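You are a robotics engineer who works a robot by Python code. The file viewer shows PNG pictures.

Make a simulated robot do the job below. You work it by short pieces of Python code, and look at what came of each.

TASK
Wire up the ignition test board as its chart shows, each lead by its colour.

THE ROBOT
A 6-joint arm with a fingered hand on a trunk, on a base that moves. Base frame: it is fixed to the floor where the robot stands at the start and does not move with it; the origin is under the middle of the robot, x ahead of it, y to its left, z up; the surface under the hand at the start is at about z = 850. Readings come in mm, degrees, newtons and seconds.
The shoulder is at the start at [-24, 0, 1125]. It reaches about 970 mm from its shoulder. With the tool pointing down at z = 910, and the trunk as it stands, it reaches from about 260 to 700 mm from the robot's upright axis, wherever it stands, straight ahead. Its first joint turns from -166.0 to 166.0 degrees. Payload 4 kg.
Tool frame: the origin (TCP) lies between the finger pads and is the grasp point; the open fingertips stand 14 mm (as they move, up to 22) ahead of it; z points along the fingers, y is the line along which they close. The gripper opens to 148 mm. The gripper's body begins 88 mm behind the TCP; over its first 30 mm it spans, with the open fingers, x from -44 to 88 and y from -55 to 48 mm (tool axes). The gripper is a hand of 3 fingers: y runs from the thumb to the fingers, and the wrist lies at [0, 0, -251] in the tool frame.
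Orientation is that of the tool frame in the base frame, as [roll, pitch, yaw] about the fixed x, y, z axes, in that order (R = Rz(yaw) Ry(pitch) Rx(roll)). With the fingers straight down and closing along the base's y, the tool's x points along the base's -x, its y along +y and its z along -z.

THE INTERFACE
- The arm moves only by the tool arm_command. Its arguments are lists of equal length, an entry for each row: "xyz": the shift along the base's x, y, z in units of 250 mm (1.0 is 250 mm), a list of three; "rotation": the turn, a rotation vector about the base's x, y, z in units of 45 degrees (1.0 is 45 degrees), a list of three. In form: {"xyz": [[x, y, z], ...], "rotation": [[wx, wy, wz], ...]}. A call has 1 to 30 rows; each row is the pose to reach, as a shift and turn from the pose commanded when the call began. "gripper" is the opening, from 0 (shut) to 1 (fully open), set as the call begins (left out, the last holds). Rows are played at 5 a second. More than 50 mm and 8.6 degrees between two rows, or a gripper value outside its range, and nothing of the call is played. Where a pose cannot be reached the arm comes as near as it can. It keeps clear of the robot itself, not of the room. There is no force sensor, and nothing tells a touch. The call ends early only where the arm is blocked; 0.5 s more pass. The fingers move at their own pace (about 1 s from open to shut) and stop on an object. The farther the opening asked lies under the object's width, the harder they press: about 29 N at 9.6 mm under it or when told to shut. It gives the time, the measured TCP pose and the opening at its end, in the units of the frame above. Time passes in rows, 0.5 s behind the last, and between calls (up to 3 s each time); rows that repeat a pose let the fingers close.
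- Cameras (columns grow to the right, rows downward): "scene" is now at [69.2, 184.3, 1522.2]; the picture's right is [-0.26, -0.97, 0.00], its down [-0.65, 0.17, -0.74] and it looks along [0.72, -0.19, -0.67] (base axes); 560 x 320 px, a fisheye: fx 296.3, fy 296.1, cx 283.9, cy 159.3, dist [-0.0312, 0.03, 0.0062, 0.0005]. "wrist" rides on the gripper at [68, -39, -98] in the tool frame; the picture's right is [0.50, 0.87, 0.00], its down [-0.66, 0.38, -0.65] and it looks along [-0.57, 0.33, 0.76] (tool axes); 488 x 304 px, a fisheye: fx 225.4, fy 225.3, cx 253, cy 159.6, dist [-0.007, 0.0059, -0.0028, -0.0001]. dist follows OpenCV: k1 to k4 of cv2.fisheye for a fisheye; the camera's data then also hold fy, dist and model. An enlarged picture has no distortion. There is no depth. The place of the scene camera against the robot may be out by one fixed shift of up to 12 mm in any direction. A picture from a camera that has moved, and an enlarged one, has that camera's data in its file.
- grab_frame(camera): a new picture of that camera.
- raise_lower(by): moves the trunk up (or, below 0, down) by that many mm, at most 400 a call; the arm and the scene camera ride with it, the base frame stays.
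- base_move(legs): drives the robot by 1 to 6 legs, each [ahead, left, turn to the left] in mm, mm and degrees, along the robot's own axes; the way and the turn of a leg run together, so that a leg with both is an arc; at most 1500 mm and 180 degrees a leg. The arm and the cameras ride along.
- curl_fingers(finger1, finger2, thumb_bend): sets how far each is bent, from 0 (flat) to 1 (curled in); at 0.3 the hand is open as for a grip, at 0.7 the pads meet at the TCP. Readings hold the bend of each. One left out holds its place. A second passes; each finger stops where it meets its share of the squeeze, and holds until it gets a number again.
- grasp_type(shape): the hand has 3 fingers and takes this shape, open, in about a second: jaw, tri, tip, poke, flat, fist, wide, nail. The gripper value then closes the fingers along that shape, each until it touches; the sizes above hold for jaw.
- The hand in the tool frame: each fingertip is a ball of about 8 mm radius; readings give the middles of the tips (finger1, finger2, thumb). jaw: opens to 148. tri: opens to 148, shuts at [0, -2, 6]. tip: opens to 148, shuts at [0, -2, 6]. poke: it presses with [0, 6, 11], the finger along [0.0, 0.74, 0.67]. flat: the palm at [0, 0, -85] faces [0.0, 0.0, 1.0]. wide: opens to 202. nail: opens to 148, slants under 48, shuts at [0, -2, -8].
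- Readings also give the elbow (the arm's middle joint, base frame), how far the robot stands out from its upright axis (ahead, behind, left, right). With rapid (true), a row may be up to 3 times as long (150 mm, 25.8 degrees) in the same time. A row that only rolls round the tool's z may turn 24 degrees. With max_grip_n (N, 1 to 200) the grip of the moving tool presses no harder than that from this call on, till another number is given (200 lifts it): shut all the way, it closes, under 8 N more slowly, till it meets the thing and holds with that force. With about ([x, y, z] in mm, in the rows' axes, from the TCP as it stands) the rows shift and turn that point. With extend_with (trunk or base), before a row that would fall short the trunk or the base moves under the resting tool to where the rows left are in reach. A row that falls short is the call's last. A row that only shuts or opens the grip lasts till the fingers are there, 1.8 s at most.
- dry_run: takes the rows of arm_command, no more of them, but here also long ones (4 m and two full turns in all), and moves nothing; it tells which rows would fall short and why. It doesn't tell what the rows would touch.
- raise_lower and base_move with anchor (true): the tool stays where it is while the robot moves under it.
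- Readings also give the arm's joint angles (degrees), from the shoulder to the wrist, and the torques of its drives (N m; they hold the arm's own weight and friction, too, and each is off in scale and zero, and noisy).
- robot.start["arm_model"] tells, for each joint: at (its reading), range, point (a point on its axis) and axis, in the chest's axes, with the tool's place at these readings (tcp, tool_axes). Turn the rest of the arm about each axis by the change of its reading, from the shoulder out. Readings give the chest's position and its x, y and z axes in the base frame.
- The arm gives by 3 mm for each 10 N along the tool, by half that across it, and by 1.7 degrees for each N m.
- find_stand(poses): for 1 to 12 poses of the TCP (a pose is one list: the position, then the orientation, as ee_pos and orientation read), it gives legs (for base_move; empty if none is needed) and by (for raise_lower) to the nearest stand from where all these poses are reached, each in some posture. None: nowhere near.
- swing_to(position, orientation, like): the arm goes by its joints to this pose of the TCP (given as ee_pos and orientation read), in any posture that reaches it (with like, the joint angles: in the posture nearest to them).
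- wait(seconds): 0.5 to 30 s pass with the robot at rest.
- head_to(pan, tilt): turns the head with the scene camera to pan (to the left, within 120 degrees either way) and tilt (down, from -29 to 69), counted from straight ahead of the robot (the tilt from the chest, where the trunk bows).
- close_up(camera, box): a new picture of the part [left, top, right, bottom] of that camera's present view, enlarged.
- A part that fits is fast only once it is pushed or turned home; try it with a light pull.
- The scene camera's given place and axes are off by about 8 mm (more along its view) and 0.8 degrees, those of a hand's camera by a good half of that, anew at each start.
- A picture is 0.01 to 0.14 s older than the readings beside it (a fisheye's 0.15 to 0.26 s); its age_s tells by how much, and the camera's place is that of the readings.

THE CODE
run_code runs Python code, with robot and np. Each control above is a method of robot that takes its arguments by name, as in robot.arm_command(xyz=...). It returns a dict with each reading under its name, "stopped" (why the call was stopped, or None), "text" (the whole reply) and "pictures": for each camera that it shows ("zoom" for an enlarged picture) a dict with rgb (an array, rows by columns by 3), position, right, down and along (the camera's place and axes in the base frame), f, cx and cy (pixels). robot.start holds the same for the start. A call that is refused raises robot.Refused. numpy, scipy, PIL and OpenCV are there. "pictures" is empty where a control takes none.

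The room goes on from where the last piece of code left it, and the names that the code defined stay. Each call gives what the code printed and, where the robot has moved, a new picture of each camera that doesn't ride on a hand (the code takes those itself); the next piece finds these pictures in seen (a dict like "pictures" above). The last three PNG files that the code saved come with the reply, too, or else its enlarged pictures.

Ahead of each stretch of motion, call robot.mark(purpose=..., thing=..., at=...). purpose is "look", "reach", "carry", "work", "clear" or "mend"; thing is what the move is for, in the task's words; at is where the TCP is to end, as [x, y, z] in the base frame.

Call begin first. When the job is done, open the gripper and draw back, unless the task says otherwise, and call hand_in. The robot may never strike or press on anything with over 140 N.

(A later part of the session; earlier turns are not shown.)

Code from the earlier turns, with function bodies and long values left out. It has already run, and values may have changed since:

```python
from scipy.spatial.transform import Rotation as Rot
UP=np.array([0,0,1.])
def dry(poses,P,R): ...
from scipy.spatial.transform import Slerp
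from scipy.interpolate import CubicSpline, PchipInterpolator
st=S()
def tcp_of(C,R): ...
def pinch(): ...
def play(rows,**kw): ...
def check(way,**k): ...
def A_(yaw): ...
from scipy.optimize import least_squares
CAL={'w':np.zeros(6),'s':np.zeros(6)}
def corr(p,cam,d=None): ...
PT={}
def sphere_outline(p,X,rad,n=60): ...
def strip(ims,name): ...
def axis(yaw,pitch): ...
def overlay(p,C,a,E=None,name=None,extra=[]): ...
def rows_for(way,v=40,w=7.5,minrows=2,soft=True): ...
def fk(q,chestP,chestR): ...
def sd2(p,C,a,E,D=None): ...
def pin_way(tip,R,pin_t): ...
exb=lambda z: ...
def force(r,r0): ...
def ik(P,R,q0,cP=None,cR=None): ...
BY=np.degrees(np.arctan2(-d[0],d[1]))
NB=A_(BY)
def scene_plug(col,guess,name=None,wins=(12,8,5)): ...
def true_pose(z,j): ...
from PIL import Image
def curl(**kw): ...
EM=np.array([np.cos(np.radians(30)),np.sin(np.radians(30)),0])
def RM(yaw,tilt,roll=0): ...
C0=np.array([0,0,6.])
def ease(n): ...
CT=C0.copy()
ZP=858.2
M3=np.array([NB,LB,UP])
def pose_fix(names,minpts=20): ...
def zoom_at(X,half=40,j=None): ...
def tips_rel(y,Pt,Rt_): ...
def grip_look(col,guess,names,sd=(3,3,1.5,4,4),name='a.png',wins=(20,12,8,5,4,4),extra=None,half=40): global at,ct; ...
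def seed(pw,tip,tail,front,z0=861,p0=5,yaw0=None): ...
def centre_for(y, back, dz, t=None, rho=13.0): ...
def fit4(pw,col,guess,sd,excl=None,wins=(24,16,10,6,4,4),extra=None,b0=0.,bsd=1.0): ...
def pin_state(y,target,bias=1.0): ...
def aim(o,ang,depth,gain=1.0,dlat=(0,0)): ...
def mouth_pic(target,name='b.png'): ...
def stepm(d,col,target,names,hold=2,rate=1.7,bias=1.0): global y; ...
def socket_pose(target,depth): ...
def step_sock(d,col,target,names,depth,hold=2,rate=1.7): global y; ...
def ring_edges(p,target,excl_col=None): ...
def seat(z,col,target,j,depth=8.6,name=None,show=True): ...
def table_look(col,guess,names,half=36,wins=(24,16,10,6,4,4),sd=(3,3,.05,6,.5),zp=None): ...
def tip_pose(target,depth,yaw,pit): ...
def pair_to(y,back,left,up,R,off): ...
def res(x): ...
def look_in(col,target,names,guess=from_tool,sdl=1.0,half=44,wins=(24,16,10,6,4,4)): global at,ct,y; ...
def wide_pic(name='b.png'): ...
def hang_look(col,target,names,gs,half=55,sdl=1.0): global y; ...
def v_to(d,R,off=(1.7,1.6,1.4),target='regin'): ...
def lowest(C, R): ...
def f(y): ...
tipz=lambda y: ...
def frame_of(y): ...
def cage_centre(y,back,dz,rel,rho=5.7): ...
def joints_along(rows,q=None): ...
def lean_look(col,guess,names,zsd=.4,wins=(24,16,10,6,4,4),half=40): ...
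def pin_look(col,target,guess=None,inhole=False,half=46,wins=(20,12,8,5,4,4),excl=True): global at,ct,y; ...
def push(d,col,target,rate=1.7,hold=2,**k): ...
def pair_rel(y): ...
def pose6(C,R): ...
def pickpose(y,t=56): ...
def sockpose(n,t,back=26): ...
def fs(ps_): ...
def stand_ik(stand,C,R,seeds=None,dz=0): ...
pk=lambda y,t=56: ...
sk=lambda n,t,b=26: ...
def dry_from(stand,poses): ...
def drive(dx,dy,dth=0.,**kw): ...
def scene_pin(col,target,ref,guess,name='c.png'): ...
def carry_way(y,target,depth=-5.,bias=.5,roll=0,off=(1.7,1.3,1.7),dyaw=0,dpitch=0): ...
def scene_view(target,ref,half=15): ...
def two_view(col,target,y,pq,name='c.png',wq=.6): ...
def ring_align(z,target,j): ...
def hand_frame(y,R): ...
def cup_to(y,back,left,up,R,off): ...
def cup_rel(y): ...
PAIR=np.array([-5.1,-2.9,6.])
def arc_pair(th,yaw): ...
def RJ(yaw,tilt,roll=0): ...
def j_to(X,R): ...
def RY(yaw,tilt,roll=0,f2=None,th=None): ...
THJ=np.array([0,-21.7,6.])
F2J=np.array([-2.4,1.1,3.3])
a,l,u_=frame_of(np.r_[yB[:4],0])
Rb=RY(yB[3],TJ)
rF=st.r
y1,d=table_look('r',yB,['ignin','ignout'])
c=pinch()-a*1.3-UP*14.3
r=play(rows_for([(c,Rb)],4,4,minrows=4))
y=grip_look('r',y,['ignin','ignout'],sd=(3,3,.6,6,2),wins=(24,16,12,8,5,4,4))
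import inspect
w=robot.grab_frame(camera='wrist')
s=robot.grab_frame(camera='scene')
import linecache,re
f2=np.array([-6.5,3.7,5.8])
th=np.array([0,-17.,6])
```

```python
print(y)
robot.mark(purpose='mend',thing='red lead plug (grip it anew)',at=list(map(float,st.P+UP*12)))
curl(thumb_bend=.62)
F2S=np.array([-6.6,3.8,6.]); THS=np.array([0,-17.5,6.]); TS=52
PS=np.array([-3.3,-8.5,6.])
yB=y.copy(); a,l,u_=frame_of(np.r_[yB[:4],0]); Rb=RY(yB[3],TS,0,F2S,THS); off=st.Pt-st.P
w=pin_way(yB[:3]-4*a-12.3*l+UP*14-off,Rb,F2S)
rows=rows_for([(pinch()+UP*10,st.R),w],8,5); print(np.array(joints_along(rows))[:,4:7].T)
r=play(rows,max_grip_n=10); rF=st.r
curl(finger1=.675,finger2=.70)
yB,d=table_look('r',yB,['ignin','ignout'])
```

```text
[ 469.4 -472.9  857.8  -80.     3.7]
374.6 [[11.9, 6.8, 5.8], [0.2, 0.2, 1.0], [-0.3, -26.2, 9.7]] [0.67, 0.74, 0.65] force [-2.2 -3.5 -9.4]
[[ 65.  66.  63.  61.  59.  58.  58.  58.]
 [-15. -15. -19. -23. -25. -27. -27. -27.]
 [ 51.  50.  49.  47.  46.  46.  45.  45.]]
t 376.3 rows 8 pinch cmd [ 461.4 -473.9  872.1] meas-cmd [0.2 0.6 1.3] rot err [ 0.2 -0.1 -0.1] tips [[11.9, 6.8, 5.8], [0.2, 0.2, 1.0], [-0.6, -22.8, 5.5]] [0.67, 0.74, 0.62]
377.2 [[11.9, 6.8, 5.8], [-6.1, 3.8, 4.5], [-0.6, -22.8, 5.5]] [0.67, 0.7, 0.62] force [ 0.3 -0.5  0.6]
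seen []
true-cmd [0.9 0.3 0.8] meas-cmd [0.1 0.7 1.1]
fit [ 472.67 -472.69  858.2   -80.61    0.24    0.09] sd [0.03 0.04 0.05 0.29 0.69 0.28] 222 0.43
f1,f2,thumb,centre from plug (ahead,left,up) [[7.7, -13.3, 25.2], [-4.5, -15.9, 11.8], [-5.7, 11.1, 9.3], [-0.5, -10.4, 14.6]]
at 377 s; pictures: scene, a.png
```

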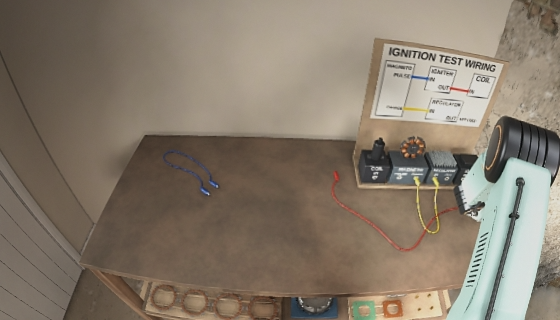

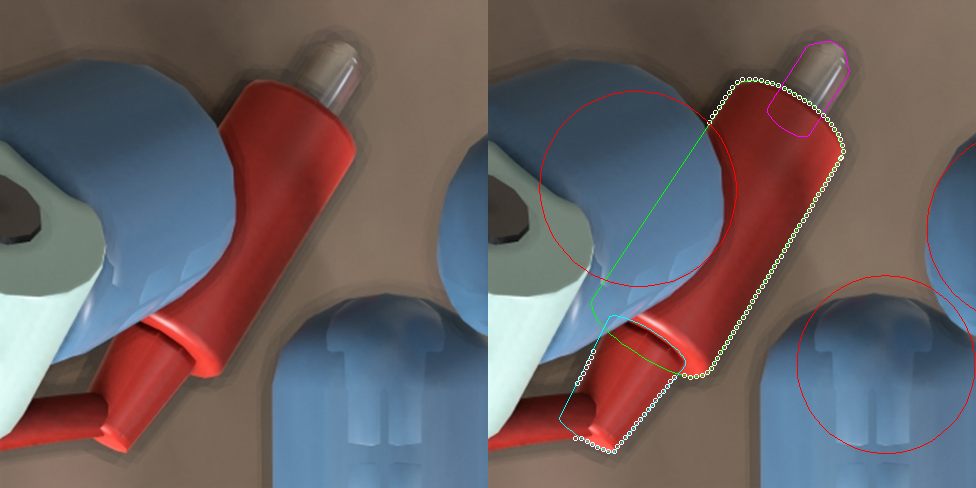

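```python
F2S=np.array([-6.2,3.8,5.0]); THS=np.array([-.6,-20.5,5.5])
a,l,u_=frame_of(np.r_[yB[:4],0]); Rb=RY(yB[3],TS,0,F2S,THS); off=st.Pt-st.P
robot.mark(purpose='mend',thing='red lead plug (grip it anew)',at=list(map(float,tcp_of(*pin_way(yB[:3]-4.5*a-13.2*l-UP*1.5-off,Rb,F2S)))))
w1=pin_way(yB[:3]-4.5*a-13.4*l+UP*9-off,Rb,F2S); w2=pin_way(yB[:3]-4.5*a-13.4*l-UP*1.5-off,Rb,F2S)
rows=rows_for([w1,w2],4,4,minrows=4)
r=play(rows); print(force(r,rF))
y=grip_look('r',yB,['ignin','ignout'],sd=(3,3,.3,6,1),wins=(24,16,12,8,5,4,4))
```

```text
t 379.0 rows 7 pinch cmd [ 463.5 -473.5  859.5] meas-cmd [0.9 1.  3.5] rot err [ 0.3 -0.2  0.1] tips [[11.9, 6.8, 5.8], [-6.1, 4.3, 6.0], [-0.8, -21.1, 6.0]] [0.67, 0.7, 0.63]
[-0.5 -0.5 -7.8]
seen []
true-cmd [1.9 1.1 3.5]
fit [ 473.74 -471.73  857.8   -79.48    3.82] [222] [np.float64(0.46)]
f1,f2,thumb,centre from plug (ahead,left,up) [[8.7, -12.3, 15.0], [-3.3, -13.7, 1.4], [-3.6, 12.3, 1.4], [0.1, -8.2, 5.2]]
ct [-2.1 -8.8  9.5] rel tilt 48.0
at 379 s; pictures: scene, a.png
```

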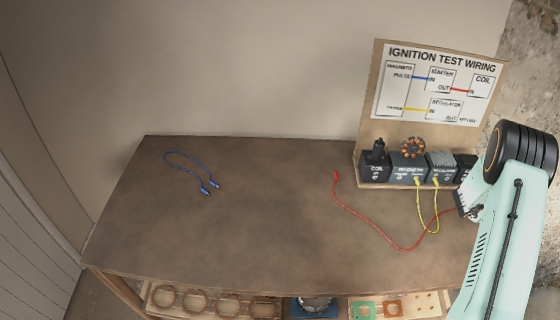

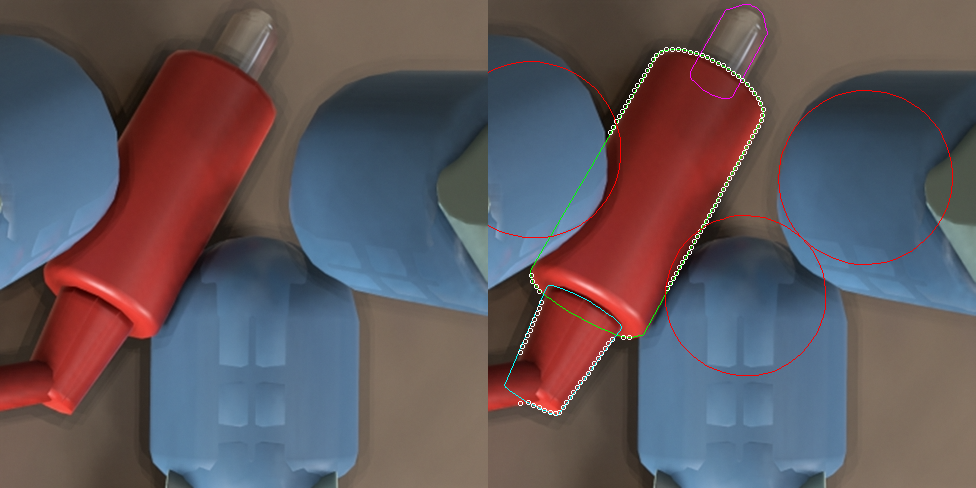

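```python
curl(finger2=.705,thumb_bend=.69)
y=grip_look('r',y,['ignin','ignout'],sd=(3,3,.6,6,2),wins=(24,16,12,8,5,4,4))
```

```text
379.9 [[11.9, 6.8, 5.8], [-6.1, 5.2, 4.9], [0.2, -19.4, 6.7]] [0.67, 0.7, 0.65] force [-2.6  0.1 -8.1]
seen []
true-cmd [0.9 0.7 2.4]
fit [ 470.19 -472.81  856.28  -84.55    4.96] [190] [np.float64(0.52)]
f1,f2,thumb,centre from plug (ahead,left,up) [[9.4, -9.1, 15.2], [-3.3, -12.3, 2.7], [-3.7, 13.1, 2.5], [0.2, -5.6, 5.6]]
ct [-2.7 -6.3 10.1] rel tilt 46.6
at 380 s; pictures: scene, a.png
```

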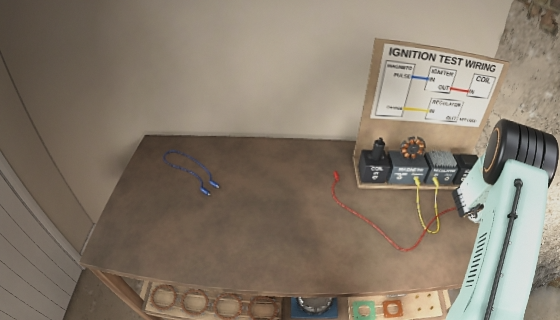

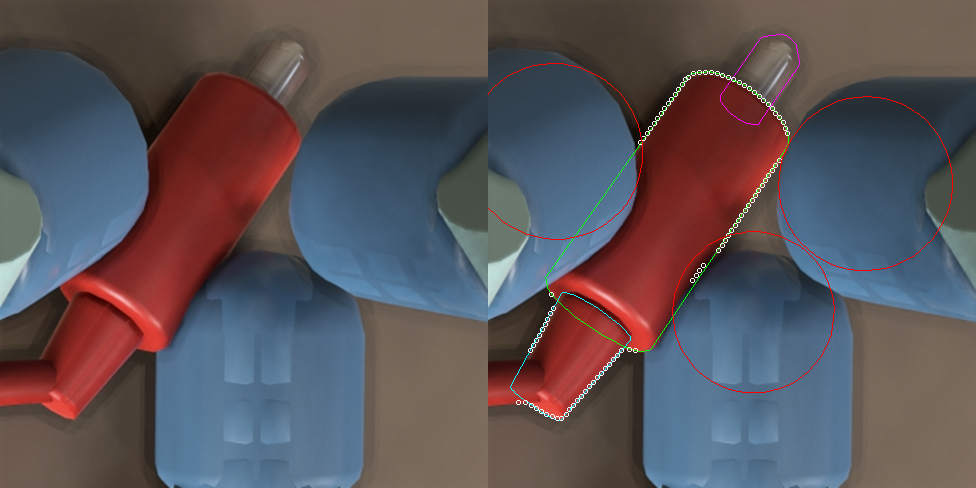

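```python
y0=np.r_[y[:2],857.5,y[3],2.]
ct=st.Rt.T@(y0[:3]-st.Pt); at=st.Rt.T@axis(*y0[3:])
wE=carry_way(y0,'ignout',depth=-5,bias=0,roll=4,off=(1.6,2.0,1.5))
sl=Slerp([0,1],Rot.from_matrix([st.R,wE[1]])); c0=pinch()
way=[(c0+UP*14,sl(.04).as_matrix()),(c0+(wE[0]-c0)*[.45,.45,0]+UP*34,sl(.55).as_matrix()),(wE[0]-NB*8+UP*1,sl(.97).as_matrix()),wE]
rows=rows_for(way,22,8); J=np.array(joints_along(rows)); print(len(rows)); print(J[:,4:7].T)
```

```text
12
[[  52.   35.   12.  -13.  -38.  -60.  -78.  -91. -100. -103. -104. -104.]
 [ -26.  -24.  -21.  -21.  -22.  -26.  -31.  -38.  -44.  -46.  -47.  -47.]
 [  54.   64.   79.   96.  114.  128.  139.  147.  153.  155.  156.  156.]]
at 380 s; pictures: none, as the robot has not moved
```

```python
robot.mark(purpose='carry',thing='red lead plug to igniter OUT',at=list(map(float,tcp_of(*wE))))
r=play(rows+[rows[-1]]); rF=st.r
o,ang=pin_look('r','ignout')
```

```text
t 382.6 rows 13 pinch cmd [ 536.3 -515.8  896.7] meas-cmd [-0.3  1.   0.8] rot err [ 0.3  0.1 -0.1] tips [[11.9, 6.8, 5.8], [-6.6, 4.3, 6.0], [-0.3, -17.4, 7.5]] [0.67, 0.7, 0.66]
no plug seen
ring pts 79 true-cmd [0.3 3.2 1.5]
at 383 s; pictures: scene, a.png
```

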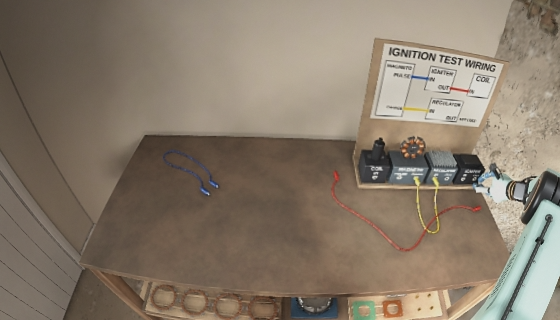

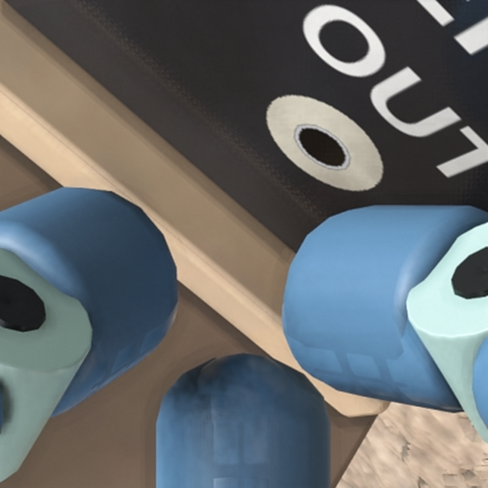

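```python
yB=scene_plug('r',np.r_[472,-472,ZP,-82,0],'a.png')
TF=9.5
def flip_centre(y,h,x=-.8): return np.r_[(y[:3]+x*A_(y[3]))[:2],852+h]
Rf=RM(-82,TF); cH=flip_centre(np.r_[472,-472,ZP,-82],36)
c0=pinch()
way=[(c0-NB*22+UP*8,RM(-28,56)),((c0+cH)/2+UP*12,RM(-58,56)),(cH+UP*12,RM(-80,42)),(cH,Rf)]
rows=rows_for(way,25,8); J=np.array(joints_along(rows)); print(len(rows)); print(J.T.astype(int))
print([ (j['range']) for j in robot.start['arm_model']['joints']] if 'joints' in robot.start['arm_model'] else robot.start['arm_model'])
check(way,v=25,w=8)
```

```text
scene fit [ 471.7 -469.7  858.2  -89.7    0.3] 0.28
17
[[  64   64   62   60   57   54   51   50   48   47   48   50   52   53
    53   53   53]
 [  61   57   54   52   50   49   48   46   45   45   46   48   51   54
    57   58   58]
 [   0    0    0    0    0    0    0    0    0    0    0    0    0    0
     0    0    0]
 [  65   74   82   88   92   94   95   95   95   92   86   79   70   62
    57   55   55]
 [-100  -88  -71  -55  -37  -16    7   27   57   93  133  160  173  179
   181  182  182]
 [ -44  -39  -35  -31  -27  -25  -24  -18  -15  -16  -18  -26  -37  -47
   -52  -54  -54]
 [ 150  134  113  101   91   78   63   49   25   -5  -44  -72  -84  -89
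   -91  -92  -92]
 [   0    0    0    0    0    0    0    0    0    0    0    0    0    0
     0    0    0]]
{'at': [-10.45, 4.87, 0.0, 64.96, -1.41, 102.64, -79.93], 'range': [[-164.0, 164.0], [-84.0, 118.0], [0.0, 0.0], [2.0, 147.0], [-164.0, 164.0], [-115.0, 115.0], [-172.0, 172.0]], 'point': [[30.0, 0.0, -167.5], [30.0, 0.0, 0.0], [39.4, 1.7, 111.9], [98.5, 12.6, 369.8], [187.7, 29.1, 443.6], [404.6, 69.1, 524.7], [413.9, 69.1, 455.3]], 'axis': [[0.0, 0.0, -1.0], [-0.1815, 0.9834, 0.0], [0.0, 0.0, 0.0], [-0.1815, 0.9834, 0.0], [0.9231, 0.1703, 0.3448], [-0.173, 0.9846, -0.0232], [0.1331, 0.0001, -0.9911]], 'slides': [False, False, False, False, False, False, False], 'tcp': [438.0, 69.1, 276.2], 'tool_axes': [[-0.9911, 0.0002, -0.1331], [0.0002, 1.0, 0.0001], [0.1331, 0.0001, -0.9911]]}
would fall short: row 13, 14, 15, 16, 17, 18 (row 13: joint 4 at its end (1 is at the shoulder); short by 2.0 mm and 6.0 degrees; another posture of the arm reaches the last pose; with extend_with the robot looks for a place from which the rows are in reach)
at 383 s; pictures: scene, a.png
```

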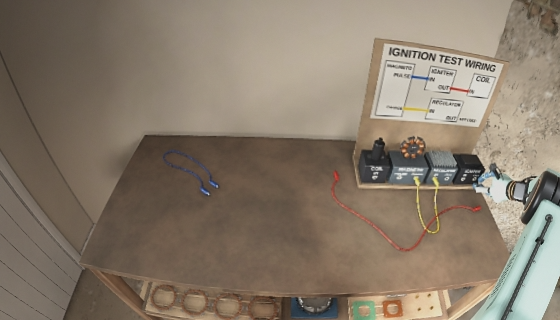

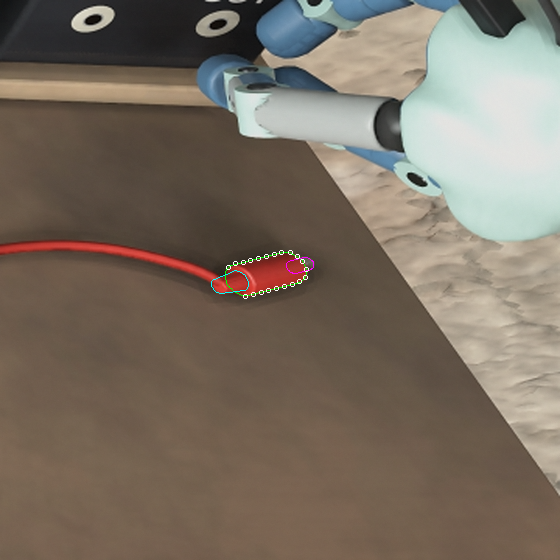

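```python
def chest(): return np.array(st.r['chest position']),np.array(st.r['chest axes']).T
def jrows(Cs,R1,seed,n=None,v=30,w=8,delay=0.):
    # centre follows the points Cs; the wrist joints go straight to the posture of (Cs[-1],R1) near seed
    cP,cR=chest(); q0=np.array(st.r['joint angles']); q0,_=ik(st.P,st.R,q0); s_=q0.copy(); s_[4:]=seed; q1,e=ik(tcp_of(Cs[-1],R1),R1,s_)
    Cs=np.array([pinch()]+list(Cs)); t=np.r_[0,np.cumsum(np.linalg.norm(np.diff(Cs,axis=0),axis=1))]; f=PchipInterpolator(t/t[-1],Cs)
    n=n or 6
    while True:
        k=np.arange(1,n+1); tail=np.array([.05,.3,.7]+[1]*n)[:n][::-1]; sp=np.minimum(np.minimum(1,(k-.2)/2.0),tail); u=np.minimum(np.cumsum(sp)/sp.sum(),1); q=q0.copy(); out=[]; Q=[]
        for x in u:
            xw=np.clip((x-delay)/(1-delay),0,1); q[4:]=q0[4:]+(q1[4:]-q0[4:])*xw
            def g(z):
                q[[0,1,3]]=z; P_,ax,T=fk(q,cP,cR); return P_[-1]+T@CT-f(x)
            q[[0,1,3]]=least_squares(g,q[[0,1,3]]).x; T=fk(q,cP,cR)[2]; U_,_,Vt=np.linalg.svd(T); R=U_@Vt; out.append((tcp_of(f(x),R),R)); Q.append(q.copy())
        out[-1]=(tcp_of(Cs[-1],R1),R1); pp=[(st.P,st.R)]+out
        if all(np.linalg.norm(pp[i+1][0]-pp[i][0])<v and np.degrees(Rot.from_matrix(pp[i+1][1]@pp[i][1].T).magnitude())<w+.3 for i in range(n)): return out,np.array(Q)
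        n+=1
yG=np.r_[472,-471,ZP,-86,0]; Rf=RM(yG[3],TF); cH=flip_centre(yG,36)
rows,Q=jrows([c0-NB*20+UP*5,(c0+cH)/2+UP*10-NB*5,cH],Rf,(2,54,88))
print(len(rows)); print(Q.T.round().astype(int)); print([lowest(P+R@CT,R) for P,R in rows[::3]])
print(dry(rows,st.P,st.R)['text'])
for way in ([(flip_centre(yG,10),RM(yG[3],t))] for t in (9.5,25,32,38,42)): print(ik(tcp_of(*way[0]),way[0][1],Q[-1])[0].round())
print(ik(tcp_of(PT['ignout']-NB*28,RM(BY,68)),RM(BY,68),[60,60,0,70,95,50,-60])[0].round())
```

```text
14
[[  64   63   60   58   55   52   50   49   48   49   51   52   53   53]
 [  61   57   53   51   49   48   47   48   49   52   54   56   58   58]
 [   0    0    0    0    0    0    0    0    0    0    0    0    0    0]
 [  65   73   80   84   86   86   84   80   75   69   62   57   55   55]
 [-101  -92  -83  -74  -64  -55  -46  -37  -27  -18   -9   -2    1    1]
 [ -44  -36  -27  -18   -9    0    9   18   27   36   45   52   54   55]
 [ 154  149  143  138  132  127  121  116  110  104   99   95   93   93]]
[[66.6, 95.2, 22.1, 162.7], [77.8, 108.7, 35.4, 182.4], [91.8, 126.7, 47.6, 211.4], [109.3, 150.1, 50.3, 251.7], [121.9, 166.2, 55.6, 279.1]]
every row is in reach
fingertips at the last pose, as now bent (base frame): [[473.0, -483.0, 890.0], [465.0, -466.0, 887.0], [486.0, -460.0, 885.0]]
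[53. 60.  0. 55.  1. 53. 93.]
[ 49.  52.   0.  74. -19.  30. 113.]
[ 48.  51.   0.  80. -39.  23. 133.]
[ 46.  50.   0.  85. -63.  21. 158.]
[ 45.  50.   0.  87. -79.  22. 174.]
[ 64.  63.   0.  75. 114.  52. -79.]
at 383 s; pictures: scene
```

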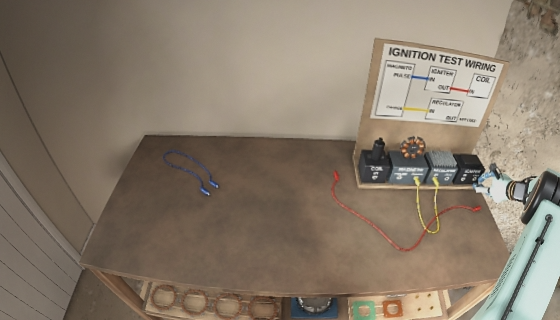

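```python
robot.mark(purpose='mend',thing='red lead plug (grip it anew)',at=list(map(float,tcp_of(flip_centre(yG,9.4),Rf))))
r=play(rows,max_grip_n=10); print(r['joint angles'])
curl(finger1=.61,finger2=.655,thumb_bend=.655); rF=st.r
yB,d=table_look('r',np.r_[yG[:4],0],['ignin','ignout'],wins=(40,24,16,10,6,4,4))
wide_pic()
```

```text
t 385.6 rows 14 pinch cmd [ 471.9 -470.2  888. ] meas-cmd [-0.1  2.1 -0.6] rot err [ 0.2 -0.1  0.4] tips [[11.9, 6.8, 5.8], [-6.6, 4.3, 6.0], [-0.3, -17.4, 7.5]] [0.67, 0.7, 0.66]
[53.1, 57.6, 0.0, 55.3, 1.3, 54.7, 92.7]
386.9 [[21.3, 11.0, 6.7], [-15.2, 9.5, 6.1], [0.5, -16.6, 5.3]] [0.61, 0.65, 0.65] force [-0.1 -1.1 -0.7]
seen []
true-cmd [ 0.9  1.6 -1.3] meas-cmd [-0.6  1.6 -0.2]
fit [ 472.73 -471.06  858.2   -90.01   -1.45    0.22] sd [0.03 0.14 0.05 0.93 1.82 0.2 ] 194 0.08
f1,f2,thumb,centre from plug (ahead,left,up) [[20.6, 3.4, 32.3], [-9.9, -15.9, 26.8], [-11.8, 14.5, 27.7], [-2.9, 0.5, 28.5]]
at 387 s; pictures: scene, a.png, b.png
```

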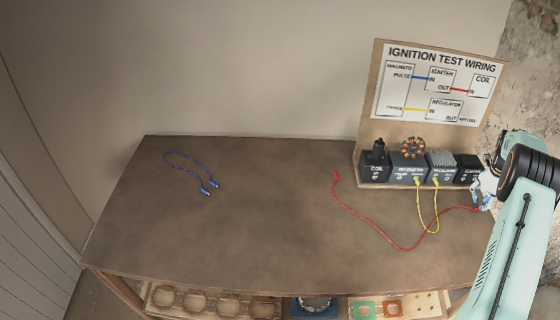

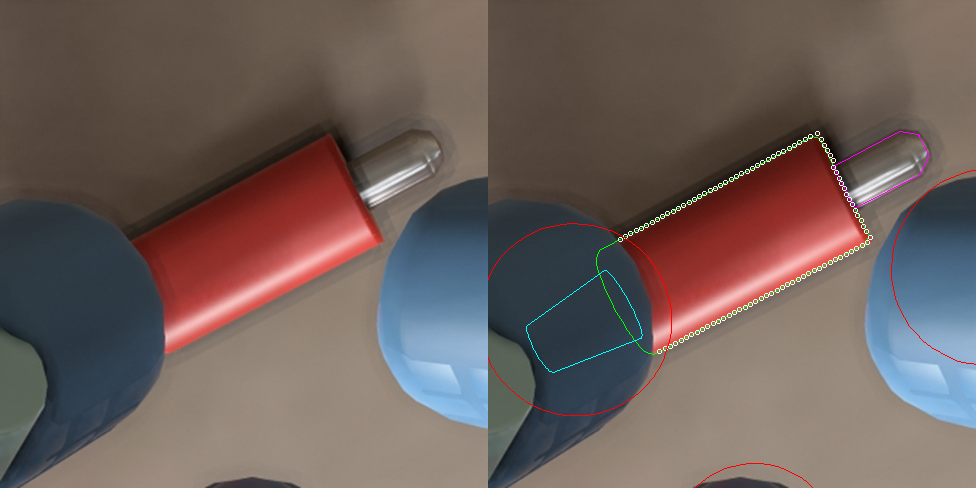

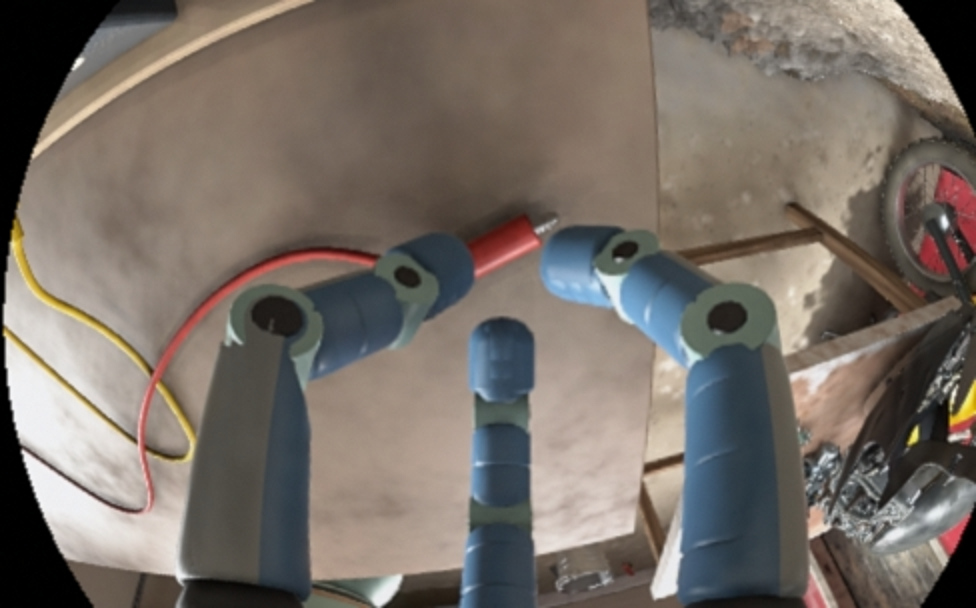

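```python
st.r2=robot.grab_frame(camera='wrist'); print(st.r2.get('fingertips'))
a,l,u_=frame_of(np.r_[yB[:4],0]); Rf=RM(yB[3],TF); off=st.Pt-st.P; F1=np.array([20.9,11.6,6.3])
def f1_at(y,x,h,R,off,F1=F1): return pin_way(np.r_[(y[:3]+x*A_(y[3]))[:2],852+h]-off,R,F1)
rows=rows_for([f1_at(yB,23.6,20,Rf,off),f1_at(yB,23.6,13.6,Rf,off)],6,5,minrows=4)
r=play(rows+[rows[-1]]); print(force(r,rF))
def flip_look(col,y0,names=None,pits=(0,-12,-24),name='a.png'):
    # the plug with the lower edge of its front face on the table
    j=pose_fix(names,15) if names else np.zeros(6); z=zoom_at(y0[:3]+UP*3,40); pw=corr(z,'w',CAL['w']+j); st.Pt,st.Rt=true_pose(z,j); st.z,st.pw=z,pw; print('true-cmd',M3@(st.Pt-st.P))
    def low(y):
        a,l,u=frame_of(y); return np.array([(min((y[:3]+12.7*a-6.05*u)[2],(y[:3]-12.7*a-6.05*u)[2],(y[:3]+19.2*a)[2]-2.4)-852.1)/.4])
    best=None
    for p_ in pits:
        a,l,u=frame_of(np.r_[y0[:4],p_]); e=np.r_[(y0[:3]+12.7*A_(y0[3]))[:2],852.1]; g=np.r_[e-12.7*a+6.05*u,y0[3],p_]
        yy,E=fit4(pw,col,g,(3,3,4,8,12),exb(z) if col!='b' else tip_excl(z),wins=(30,20,12,8,5,4,4),extra=low,bsd=.3)
        if yy is None: continue
        sc=(np.abs(sd2(pw,yy[:3],axis(*yy[3:]),E))<.8).sum()
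        if best is None or sc>best[0]: best=(sc,yy,E)
    if best is None: Image.fromarray(z['rgb']).save(name); return None
    _,y,E=best; print('best',y); tips_rel(y,st.Pt,st.Rt)
    strip([Image.fromarray(z['rgb']),overlay(pw,y[:3],axis(*y[3:]),np.vstack(list(E.values())),None,extra=[(sphere_outline(pw,st.Pt+st.Rt@w_,8),'red') for w_ in np.array(st.r['fingertips'])])],name); return y
y=flip_look('r',yB)
```

```text
None
t 388.7 rows 9 pinch cmd [ 471.  -472.4  863.2] meas-cmd [-0.1  0.3  1.2] rot err [ 0.1 -0.1  0.2] tips [[21.3, 11.0, 6.7], [-15.2, 9.5, 6.1], [0.5, -16.6, 5.3]] [0.61, 0.65, 0.65]
[-0.3  0.8  0.4]
true-cmd [ 1.8  0.9 -0. ]
fit [ 471.91 -470.17  854.8   -92.48   -4.48    2.  ] sd [0.71 0.35 1.24 1.24 1.97 0.72] 209 0.67
fit [ 471.8  -470.14  854.61  -92.47   -4.49    2.1 ] sd [0.56 0.27 0.97 1.02 1.62 0.61] 211 0.65
fit [ 473.89 -471.22  858.28  -89.16    0.5     0.26] sd [0.27 0.09 0.48 0.89 1.41 0.36] 204 0.24
best [ 473.9 -471.2  858.3  -89.2    0.5]
f1,f2,thumb,centre from plug (ahead,left,up) [[24.6, 0.1, 7.9], [-7.6, -16.5, 3.4], [-6.9, 13.9, 4.5], [0.8, -0.8, 4.9]]
at 389 s; pictures: scene, a.png
```

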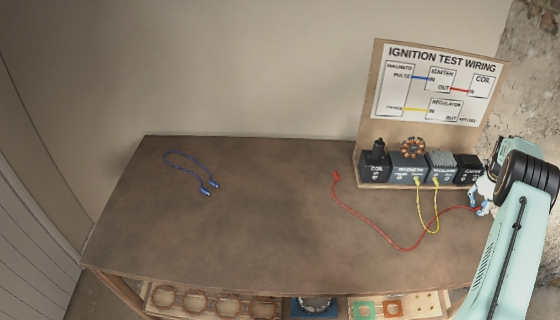

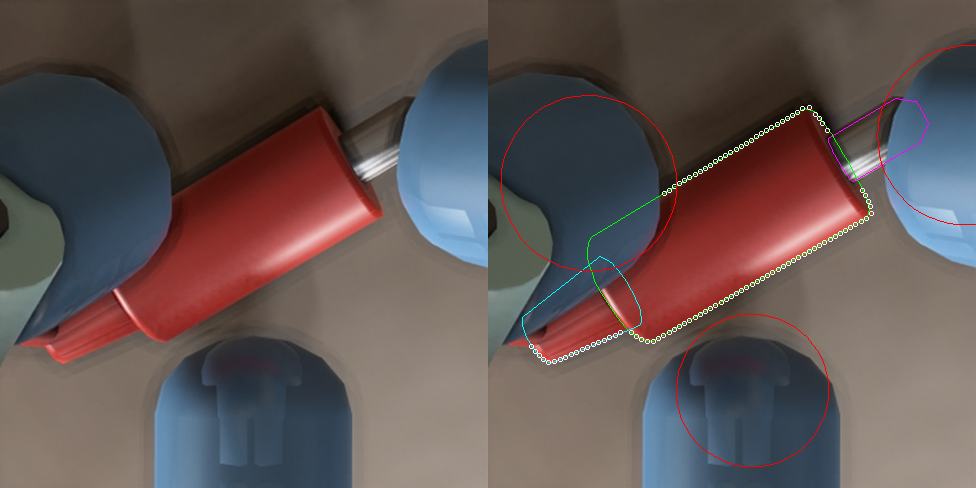

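```python
yB=y.copy(); off=st.Pt-st.P; Rf=RM(yB[3],7.5,-1.5); F1=np.array(st.r['fingertips'][0])
w=f1_at(yB,22.8,10.8,Rf,off,F1); w=(w[0]+.5*l,w[1])
rows=rows_for([w],1.5,2,minrows=3,soft=False)
r=play(rows+[rows[-1]]*2); print(force(r,rF))
y=flip_look('r',yB)
```

```text
t 390.4 rows 8 pinch cmd [ 471.1 -470.5  860.4] meas-cmd [0.8 0.6 1.4] rot err [-0.1 -0.3 -0.2] tips [[21.3, 11.0, 6.7], [-15.2, 9.5, 6.1], [0.5, -16.6, 5.3]] [0.61, 0.65, 0.65]
[-1.1  0.5 -1.5]
true-cmd [ 0.9  1.5 -1.1]
fit [ 473.92 -470.59  860.82  -85.96  -10.8     0.17] sd [0.34 0.15 0.52 0.52 0.82 0.34] 254 0.36
fit [ 473.93 -470.59  860.83  -85.96  -10.8     0.16] sd [0.33 0.15 0.51 0.51 0.81 0.34] 254 0.36
fit [ 473.94 -470.6   860.85  -85.95  -10.79    0.15] sd [0.33 0.15 0.51 0.52 0.82 0.33] 254 0.36
best [ 473.9 -470.6  860.8  -86.   -10.8]
f1,f2,thumb,centre from plug (ahead,left,up) [[22.0, -1.5, 5.2], [-9.9, -16.8, -4.3], [-7.8, 13.6, -3.7], [-1.0, -1.4, -1.7]]
at 390 s; pictures: scene, a.png
```

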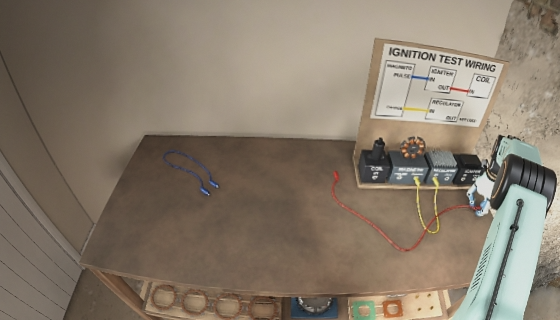

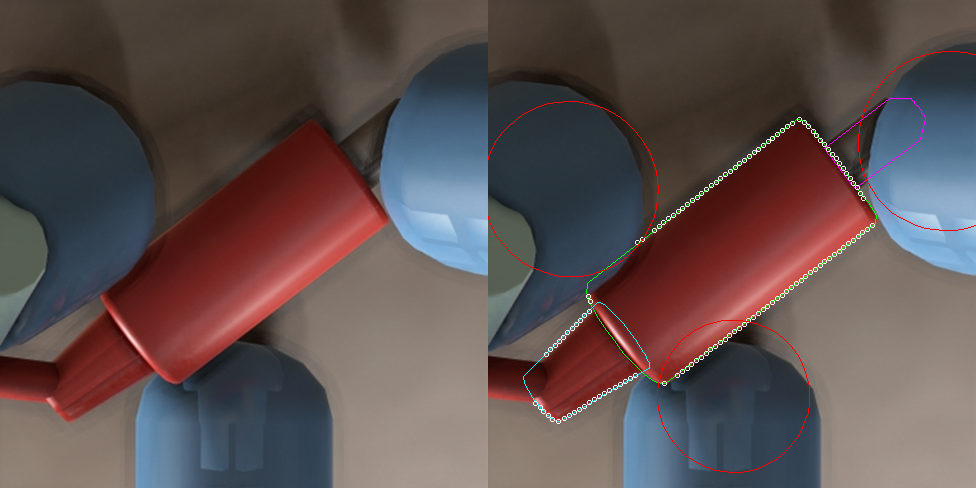

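```python
curl(finger2=.68,thumb_bend=.68)
y1=flip_look('r',yB,pits=(-12,-22))
```

```text
391.7 [[21.9, 12.3, 6.6], [-13.1, 9.1, 8.8], [-0.2, -12.5, 6.4]] [0.61, 0.65, 0.68] force [-0.5 -0.5 -4. ]
true-cmd [ 0.5  1.1 -0.2]
fit [ 470.65 -472.62  860.41  -84.58  -10.74    0.01] sd [0.19 0.09 0.28 0.45 0.65 0.23] 175 0.25
fit [ 470.65 -472.62  860.42  -84.62  -10.77    0.02] sd [0.19 0.09 0.28 0.47 0.66 0.23] 174 0.26
best [ 470.7 -472.6  860.4  -84.6  -10.8]
f1,f2,thumb,centre from plug (ahead,left,up) [[21.2, 0.0, 6.5], [-9.5, -12.3, -5.5], [-7.8, 12.8, -3.2], [-2.7, 1.6, -0.8]]
at 392 s; pictures: scene, a.png
```

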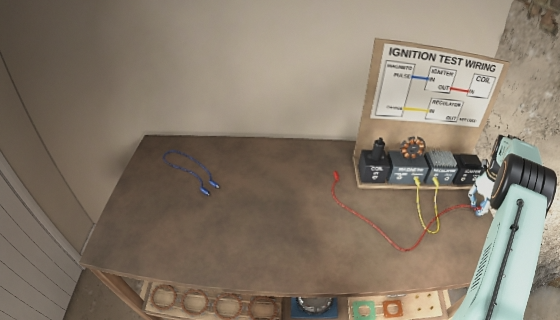

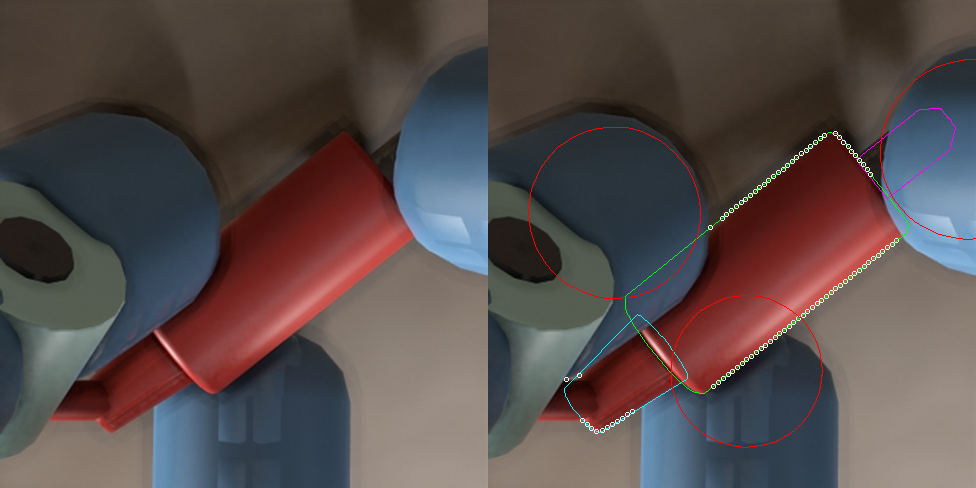

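```python
tips=np.array(st.r['fingertips']); PM=np.array([-5.6,-3.2,6.]); X=st.P+st.R@PM
Rc=RM(-85,36,0)
rows=[]
sl=Slerp([0,1],Rot.from_matrix([st.R,Rc]))
for s_ in (.08,.24,.44,.64,.82,.95,1,1,1):
    R=sl(s_).as_matrix(); rows.append((X+UP*(3.0*min(1,s_*2))-R@PM,R))
print(np.array(joints_along(rows))[:,4:7].T)
r=play(rows); print(force(r,rF))
y2=flip_look('r',y1,pits=(-12,-24,0))
```

```text
[[ -1.  -5. -11. -21. -35. -48. -54. -54. -54.]
 [ 54.  47.  38.  30.  24.  21.  21.  21.  21.]
 [ 98. 100. 106. 115. 128. 142. 148. 148. 148.]]
t 393.8 rows 9 pinch cmd [ 471.5 -469.3  866.4] meas-cmd [1.2 0.7 0.5] rot err [ 0.2 -0.1  0. ] tips [[21.9, 12.3, 6.6], [-14.0, 8.0, 8.7], [0.6, -11.3, 8.1]] [0.61, 0.64, 0.7]
[ 0.1  0.1 -3.4]
true-cmd [ 1.2  0.  -0.1]
fit [ 470.61 -472.61  866.24  -81.69   11.06    0.13] sd [0.29 0.14 0.49 0.92 1.38 0.35] 164 0.17
fit [ 470.61 -472.61  866.24  -81.69   11.06    0.13] sd [0.29 0.14 0.49 0.92 1.38 0.35] 164 0.17
fit [ 470.61 -472.61  866.24  -81.69   11.06    0.13] sd [0.29 0.14 0.49 0.92 1.37 0.35] 164 0.17
best [ 470.6 -472.6  866.2  -81.7   11.1]
f1,f2,thumb,centre from plug (ahead,left,up) [[20.5, 1.5, 10.5], [-9.6, -11.1, -5.2], [-5.8, 12.7, -3.6], [-2.6, 2.4, 0.5]]
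at 394 s; pictures: scene, a.png
```

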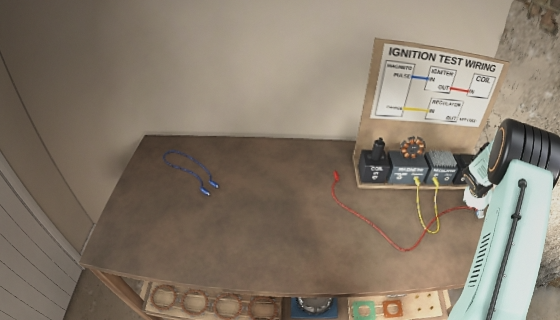

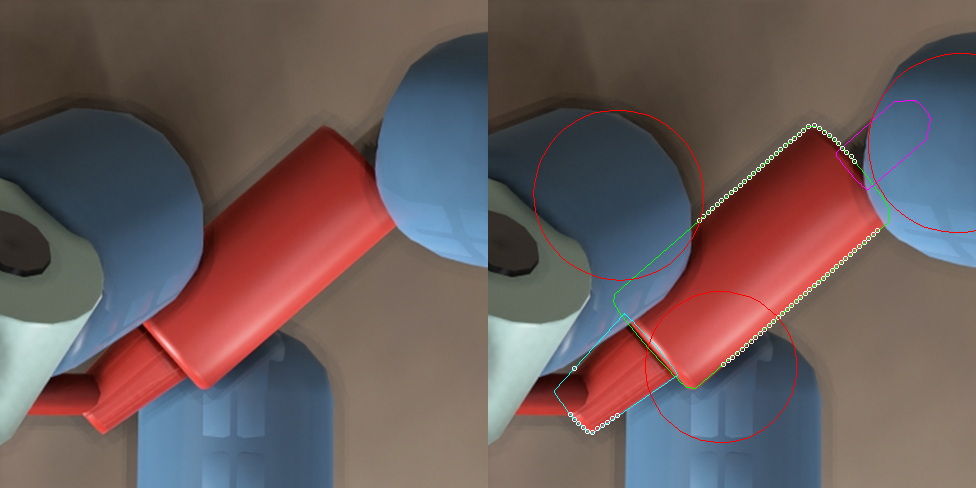

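```python
r=play([(st.P+UP*1.2,st.R),(st.P+UP*2.2,st.R)],max_grip_n=2); print(force(r,rF))
curl(finger2=.672,thumb_bend=.672)
def free_look(col,y0,pits=None,sd=(3,3,2,8,12),names=None,name='a.png',piv=-7.):
    j=pose_fix(names,15) if names else np.zeros(6); z=zoom_at(y0[:3],42); pw=corr(z,'w',CAL['w']+j); st.Pt,st.Rt=true_pose(z,j); st.z,st.pw=z,pw; print('true-cmd',M3@(st.Pt-st.P))
    best=None; X=y0[:3]+piv*axis(*y0[3:5])
    for p_ in pits or (y0[4],):
        yy,E=fit4(pw,col,np.r_[X-piv*axis(y0[3],p_),y0[3],p_],sd,exb(z) if col!='b' else tip_excl(z),wins=(30,20,12,8,5,4,4),bsd=.3)
        if yy is None: continue
        sc=(np.abs(sd2(pw,yy[:3],axis(*yy[3:]),E))<.8).sum()
        if best is None or sc>best[0]: best=(sc,yy,E)
    if best is None: Image.fromarray(z['rgb']).save(name); return None
    _,y,E=best; print('best',y); tips_rel(y,st.Pt,st.Rt)
    global ct,at; ct=st.Rt.T@(y[:3]-st.Pt); at=st.Rt.T@axis(*y[3:]); print('rel tilt',np.degrees(np.arcsin(at[2])).round(1))
    strip([Image.fromarray(z['rgb']),overlay(pw,y[:3],axis(*y[3:]),np.vstack(list(E.values())),None,extra=[(sphere_outline(pw,st.Pt+st.Rt@w_,8),'red') for w_ in np.array(st.r['fingertips'])])],name); return y
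y3=free_look('r',y2,(10,-5,-20))
```

```text
t 394.6 rows 2 pinch cmd [ 471.5 -469.3  868.6] meas-cmd [-1.1  0.3 -0.4] rot err [ 0.2 -0.1  0. ] tips [[21.9, 12.3, 6.6], [-14.1, 9.3, 8.0], [0.3, -13.1, 6.2]] [0.61, 0.65, 0.68]
[-0.4  1.4 -2.2]
395.6 [[21.9, 12.3, 6.6], [-13.4, 8.0, 8.3], [0.6, -15.6, 6.1]] [0.61, 0.65, 0.67] force [ 0.   0.2 -3.1]
true-cmd [-0.9  1.6 -0.8]
fit [ 470.99 -468.93  862.35  -87.78  -16.87    0.05] sd [0.45 0.23 0.78 0.9  1.29 0.3 ] 185 0.28
fit [ 470.99 -468.93  862.34  -87.77  -16.86    0.05] sd [0.44 0.23 0.77 0.9  1.28 0.31] 186 0.29
fit [ 470.95 -468.95  862.28  -87.71  -16.78    0.08] sd [0.43 0.22 0.76 0.88 1.25 0.32] 185 0.29
best [ 471.  -468.9  862.3  -87.8  -16.9]
f1,f2,thumb,centre from plug (ahead,left,up) [[12.7, 1.4, 24.3], [-5.1, -13.6, -2.6], [-8.0, 13.7, -1.2], [-2.9, 0.2, 4.7]]
rel tilt 52.6
at 396 s; pictures: scene, a.png
```

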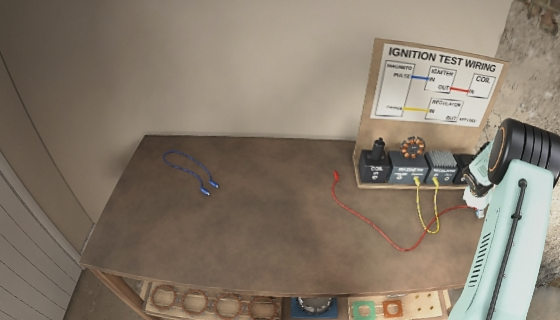

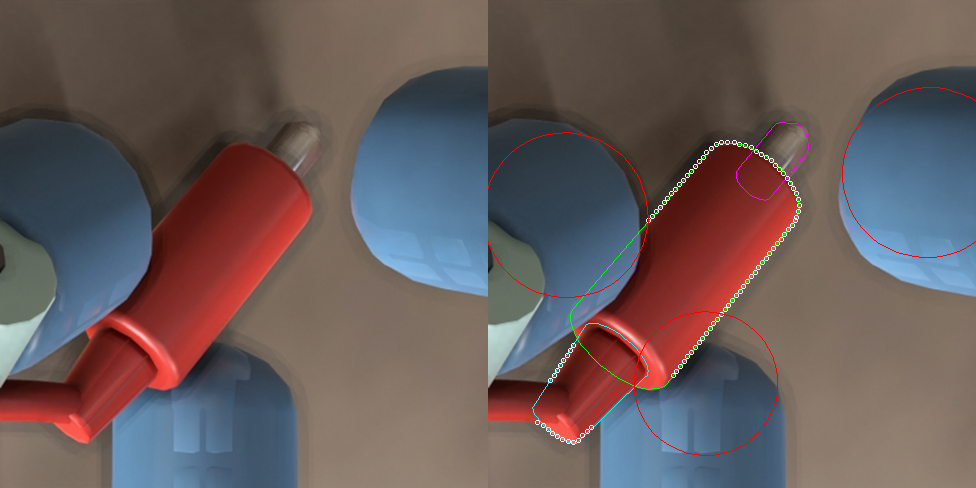

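```python
r=play([(st.P+UP*.8,st.R),(st.P+UP*2.0,st.R)],max_grip_n=9); rF=st.r
curl(finger1=.665,finger2=.686,thumb_bend=.686)
y4=free_look('r',y3,(-20,))
```

```text
t 396.5 rows 2 pinch cmd [ 471.5 -469.3  870.6] meas-cmd [ 1.3  0.7 -1.4] rot err [ 0.2 -0.1  0. ] tips [[21.9, 12.3, 6.6], [-12.8, 7.9, 7.0], [0.6, -15.6, 6.1]] [0.61, 0.66, 0.67]
397.5 [[14.2, 8.7, 6.1], [-13.6, 8.4, 8.3], [0.2, -10.4, 5.1]] [0.65, 0.65, 0.68] force [ 0.2 -0.7  0.1]
true-cmd [ 1.3  0.7 -1. ]
fit [ 471.4  -471.84  864.9   -85.78  -22.44    0.04] sd [0.51 0.28 0.86 1.04 1.3  0.31] 111 0.1
best [ 471.4 -471.8  864.9  -85.8  -22.4]
f1,f2,thumb,centre from plug (ahead,left,up) [[4.6, 1.5, 17.4], [-6.1, -12.4, -4.3], [-7.8, 10.8, -0.6], [-4.3, 1.7, 3.3]]
rel tilt 58.1
at 398 s; pictures: scene, a.png
```

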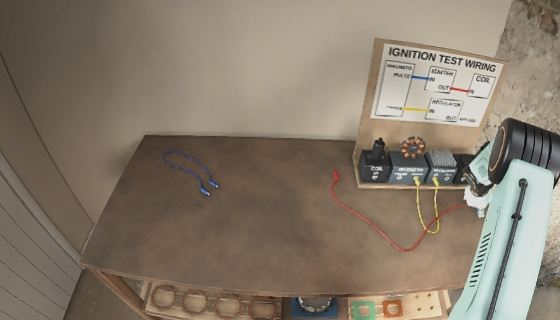

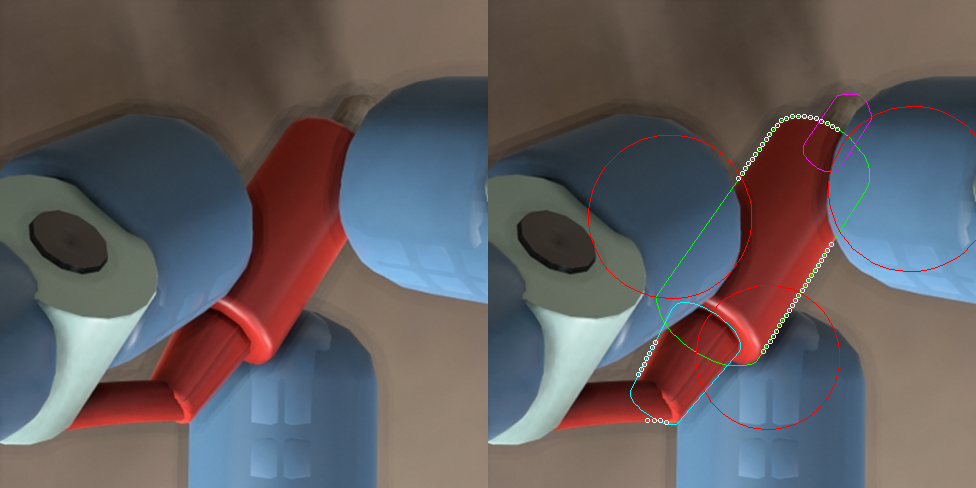

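```python
curl(finger1=.678,finger2=.686)
y5=free_look('r',y4,(-24,))
```

```text
398.8 [[12.4, 5.6, 5.8], [-12.2, 8.7, 6.7], [-0.5, -11.9, 6.0]] [0.67, 0.66, 0.68] force [ 0.1 -0.5  0.1]
true-cmd [ 1.3  0.7 -1. ]
fit [ 471.32 -471.46  864.99  -85.68  -24.31    0.01] sd [0.48 0.26 0.81 0.88 1.05 0.29] 94 0.09
best [ 471.3 -471.5  865.   -85.7  -24.3]
f1,f2,thumb,centre from plug (ahead,left,up) [[2.6, 3.3, 15.0], [-6.3, -11.9, -2.5], [-7.3, 11.8, -2.3], [-4.0, 1.8, 3.2]]
rel tilt 60.0
at 399 s; pictures: scene, a.png
```

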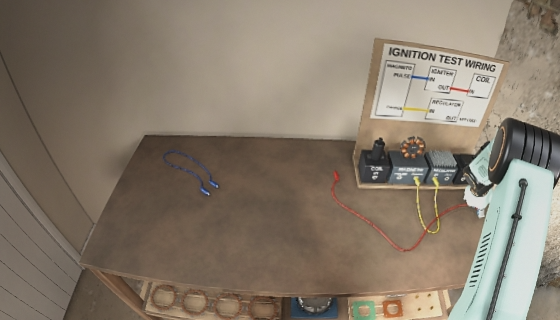

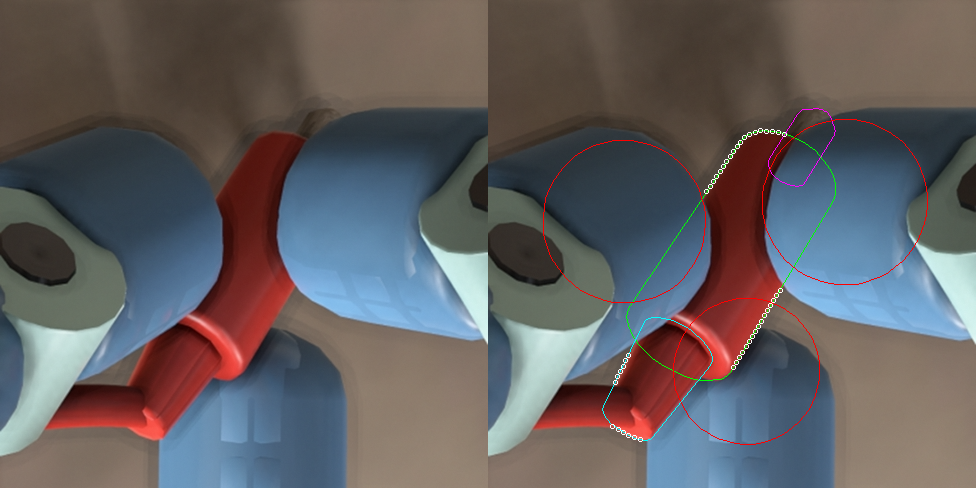

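```python
wE=carry_way(y5,'ignout',depth=-6,bias=0,roll=5,off=(1.0,2.5,1.5)); c0=pinch()
rows,Q=jrows([c0+UP*16,c0+(wE[0]-c0)*[.45,.45,0]+UP*32,wE[0]-NB*9+UP*1,wE[0]],wE[1],(-75,-44,110),v=20,w=7.5,delay=.08)
print(len(rows)); print(Q[:,4:].T.round().astype(int)); print([lowest(P+R@CT,R) for P,R in rows[::3]])
pin_t=ct+21.6*at; print([(M3@(P+R@pin_t-PT['ignout'])).round().tolist() for P,R in rows])
d=dry(rows,st.P,st.R); print(d['text'].split('\n')[0])
assert 'every row' in d['text']
robot.mark(purpose='carry',thing='red lead plug to igniter OUT',at=list(map(float,tcp_of(*wE))))
r=play(rows+[rows[-1]]); rF=st.r; print(r['joint angles'])
o,ang=pin_look('r','ignout')
```

```text
14
[[-54 -55 -57 -60 -62 -65 -67 -70 -72 -75 -77 -79 -80 -80]
 [ 21  18  12   5  -1  -8 -14 -21 -28 -34 -41 -45 -47 -47]
 [147 146 143 140 138 135 132 129 126 123 120 118 118 117]]
[[69.3, 105.7, 23.4, 194.6], [85.0, 120.4, 38.3, 206.6], [82.7, 114.8, 39.3, 191.9], [62.5, 89.5, 27.7, 152.7], [46.4, 68.7, 21.7, 119.3]]
[[-98.0, -4.0, -33.0], [-97.0, -4.0, -25.0], [-94.0, -3.0, -19.0], [-86.0, -3.0, -13.0], [-76.0, -3.0, -8.0], [-64.0, -4.0, -4.0], [-53.0, -5.0, -2.0], [-44.0, -5.0, -2.0], [-34.0, -6.0, -2.0], [-25.0, -7.0, -2.0], [-16.0, -6.0, -2.0], [-10.0, -4.0, -2.0], [-7.0, -3.0, -2.0], [-7.0, -2.0, -2.0]]
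every row is in reach
t 402.4 rows 15 pinch cmd [ 534.3 -507.8  895.9] meas-cmd [ 0.5  0.1 -0.4] rot err [ 0.2 -0.1 -0.2] tips [[12.4, 5.6, 5.8], [-14.2, 8.3, 7.9], [-0.2, -9.3, 5.2]] [0.67, 0.64, 0.69]
[64.5, 61.6, 0.0, 72.5, -79.7, -47.5, 117.3]
fit [ 539.12 -508.24  893.93  -20.38   -2.25    0.01] sd [0.58 0.9  1.08 1.11 1.46 0.39] 70 0.28
ring pts 58 true-cmd [1.3 2.9 1.8]
f1,f2,thumb,centre from plug (ahead,left,up) [[2.3, 2.4, 15.9], [-4.8, -12.0, -5.6], [-7.2, 9.7, 0.4], [-3.7, 1.7, 3.7]]
pin tip (in,left,up) [-6.29 -1.06 -1.13] axis (left,up) [-3.26 -2.25]
at 403 s; pictures: scene, a.png
```

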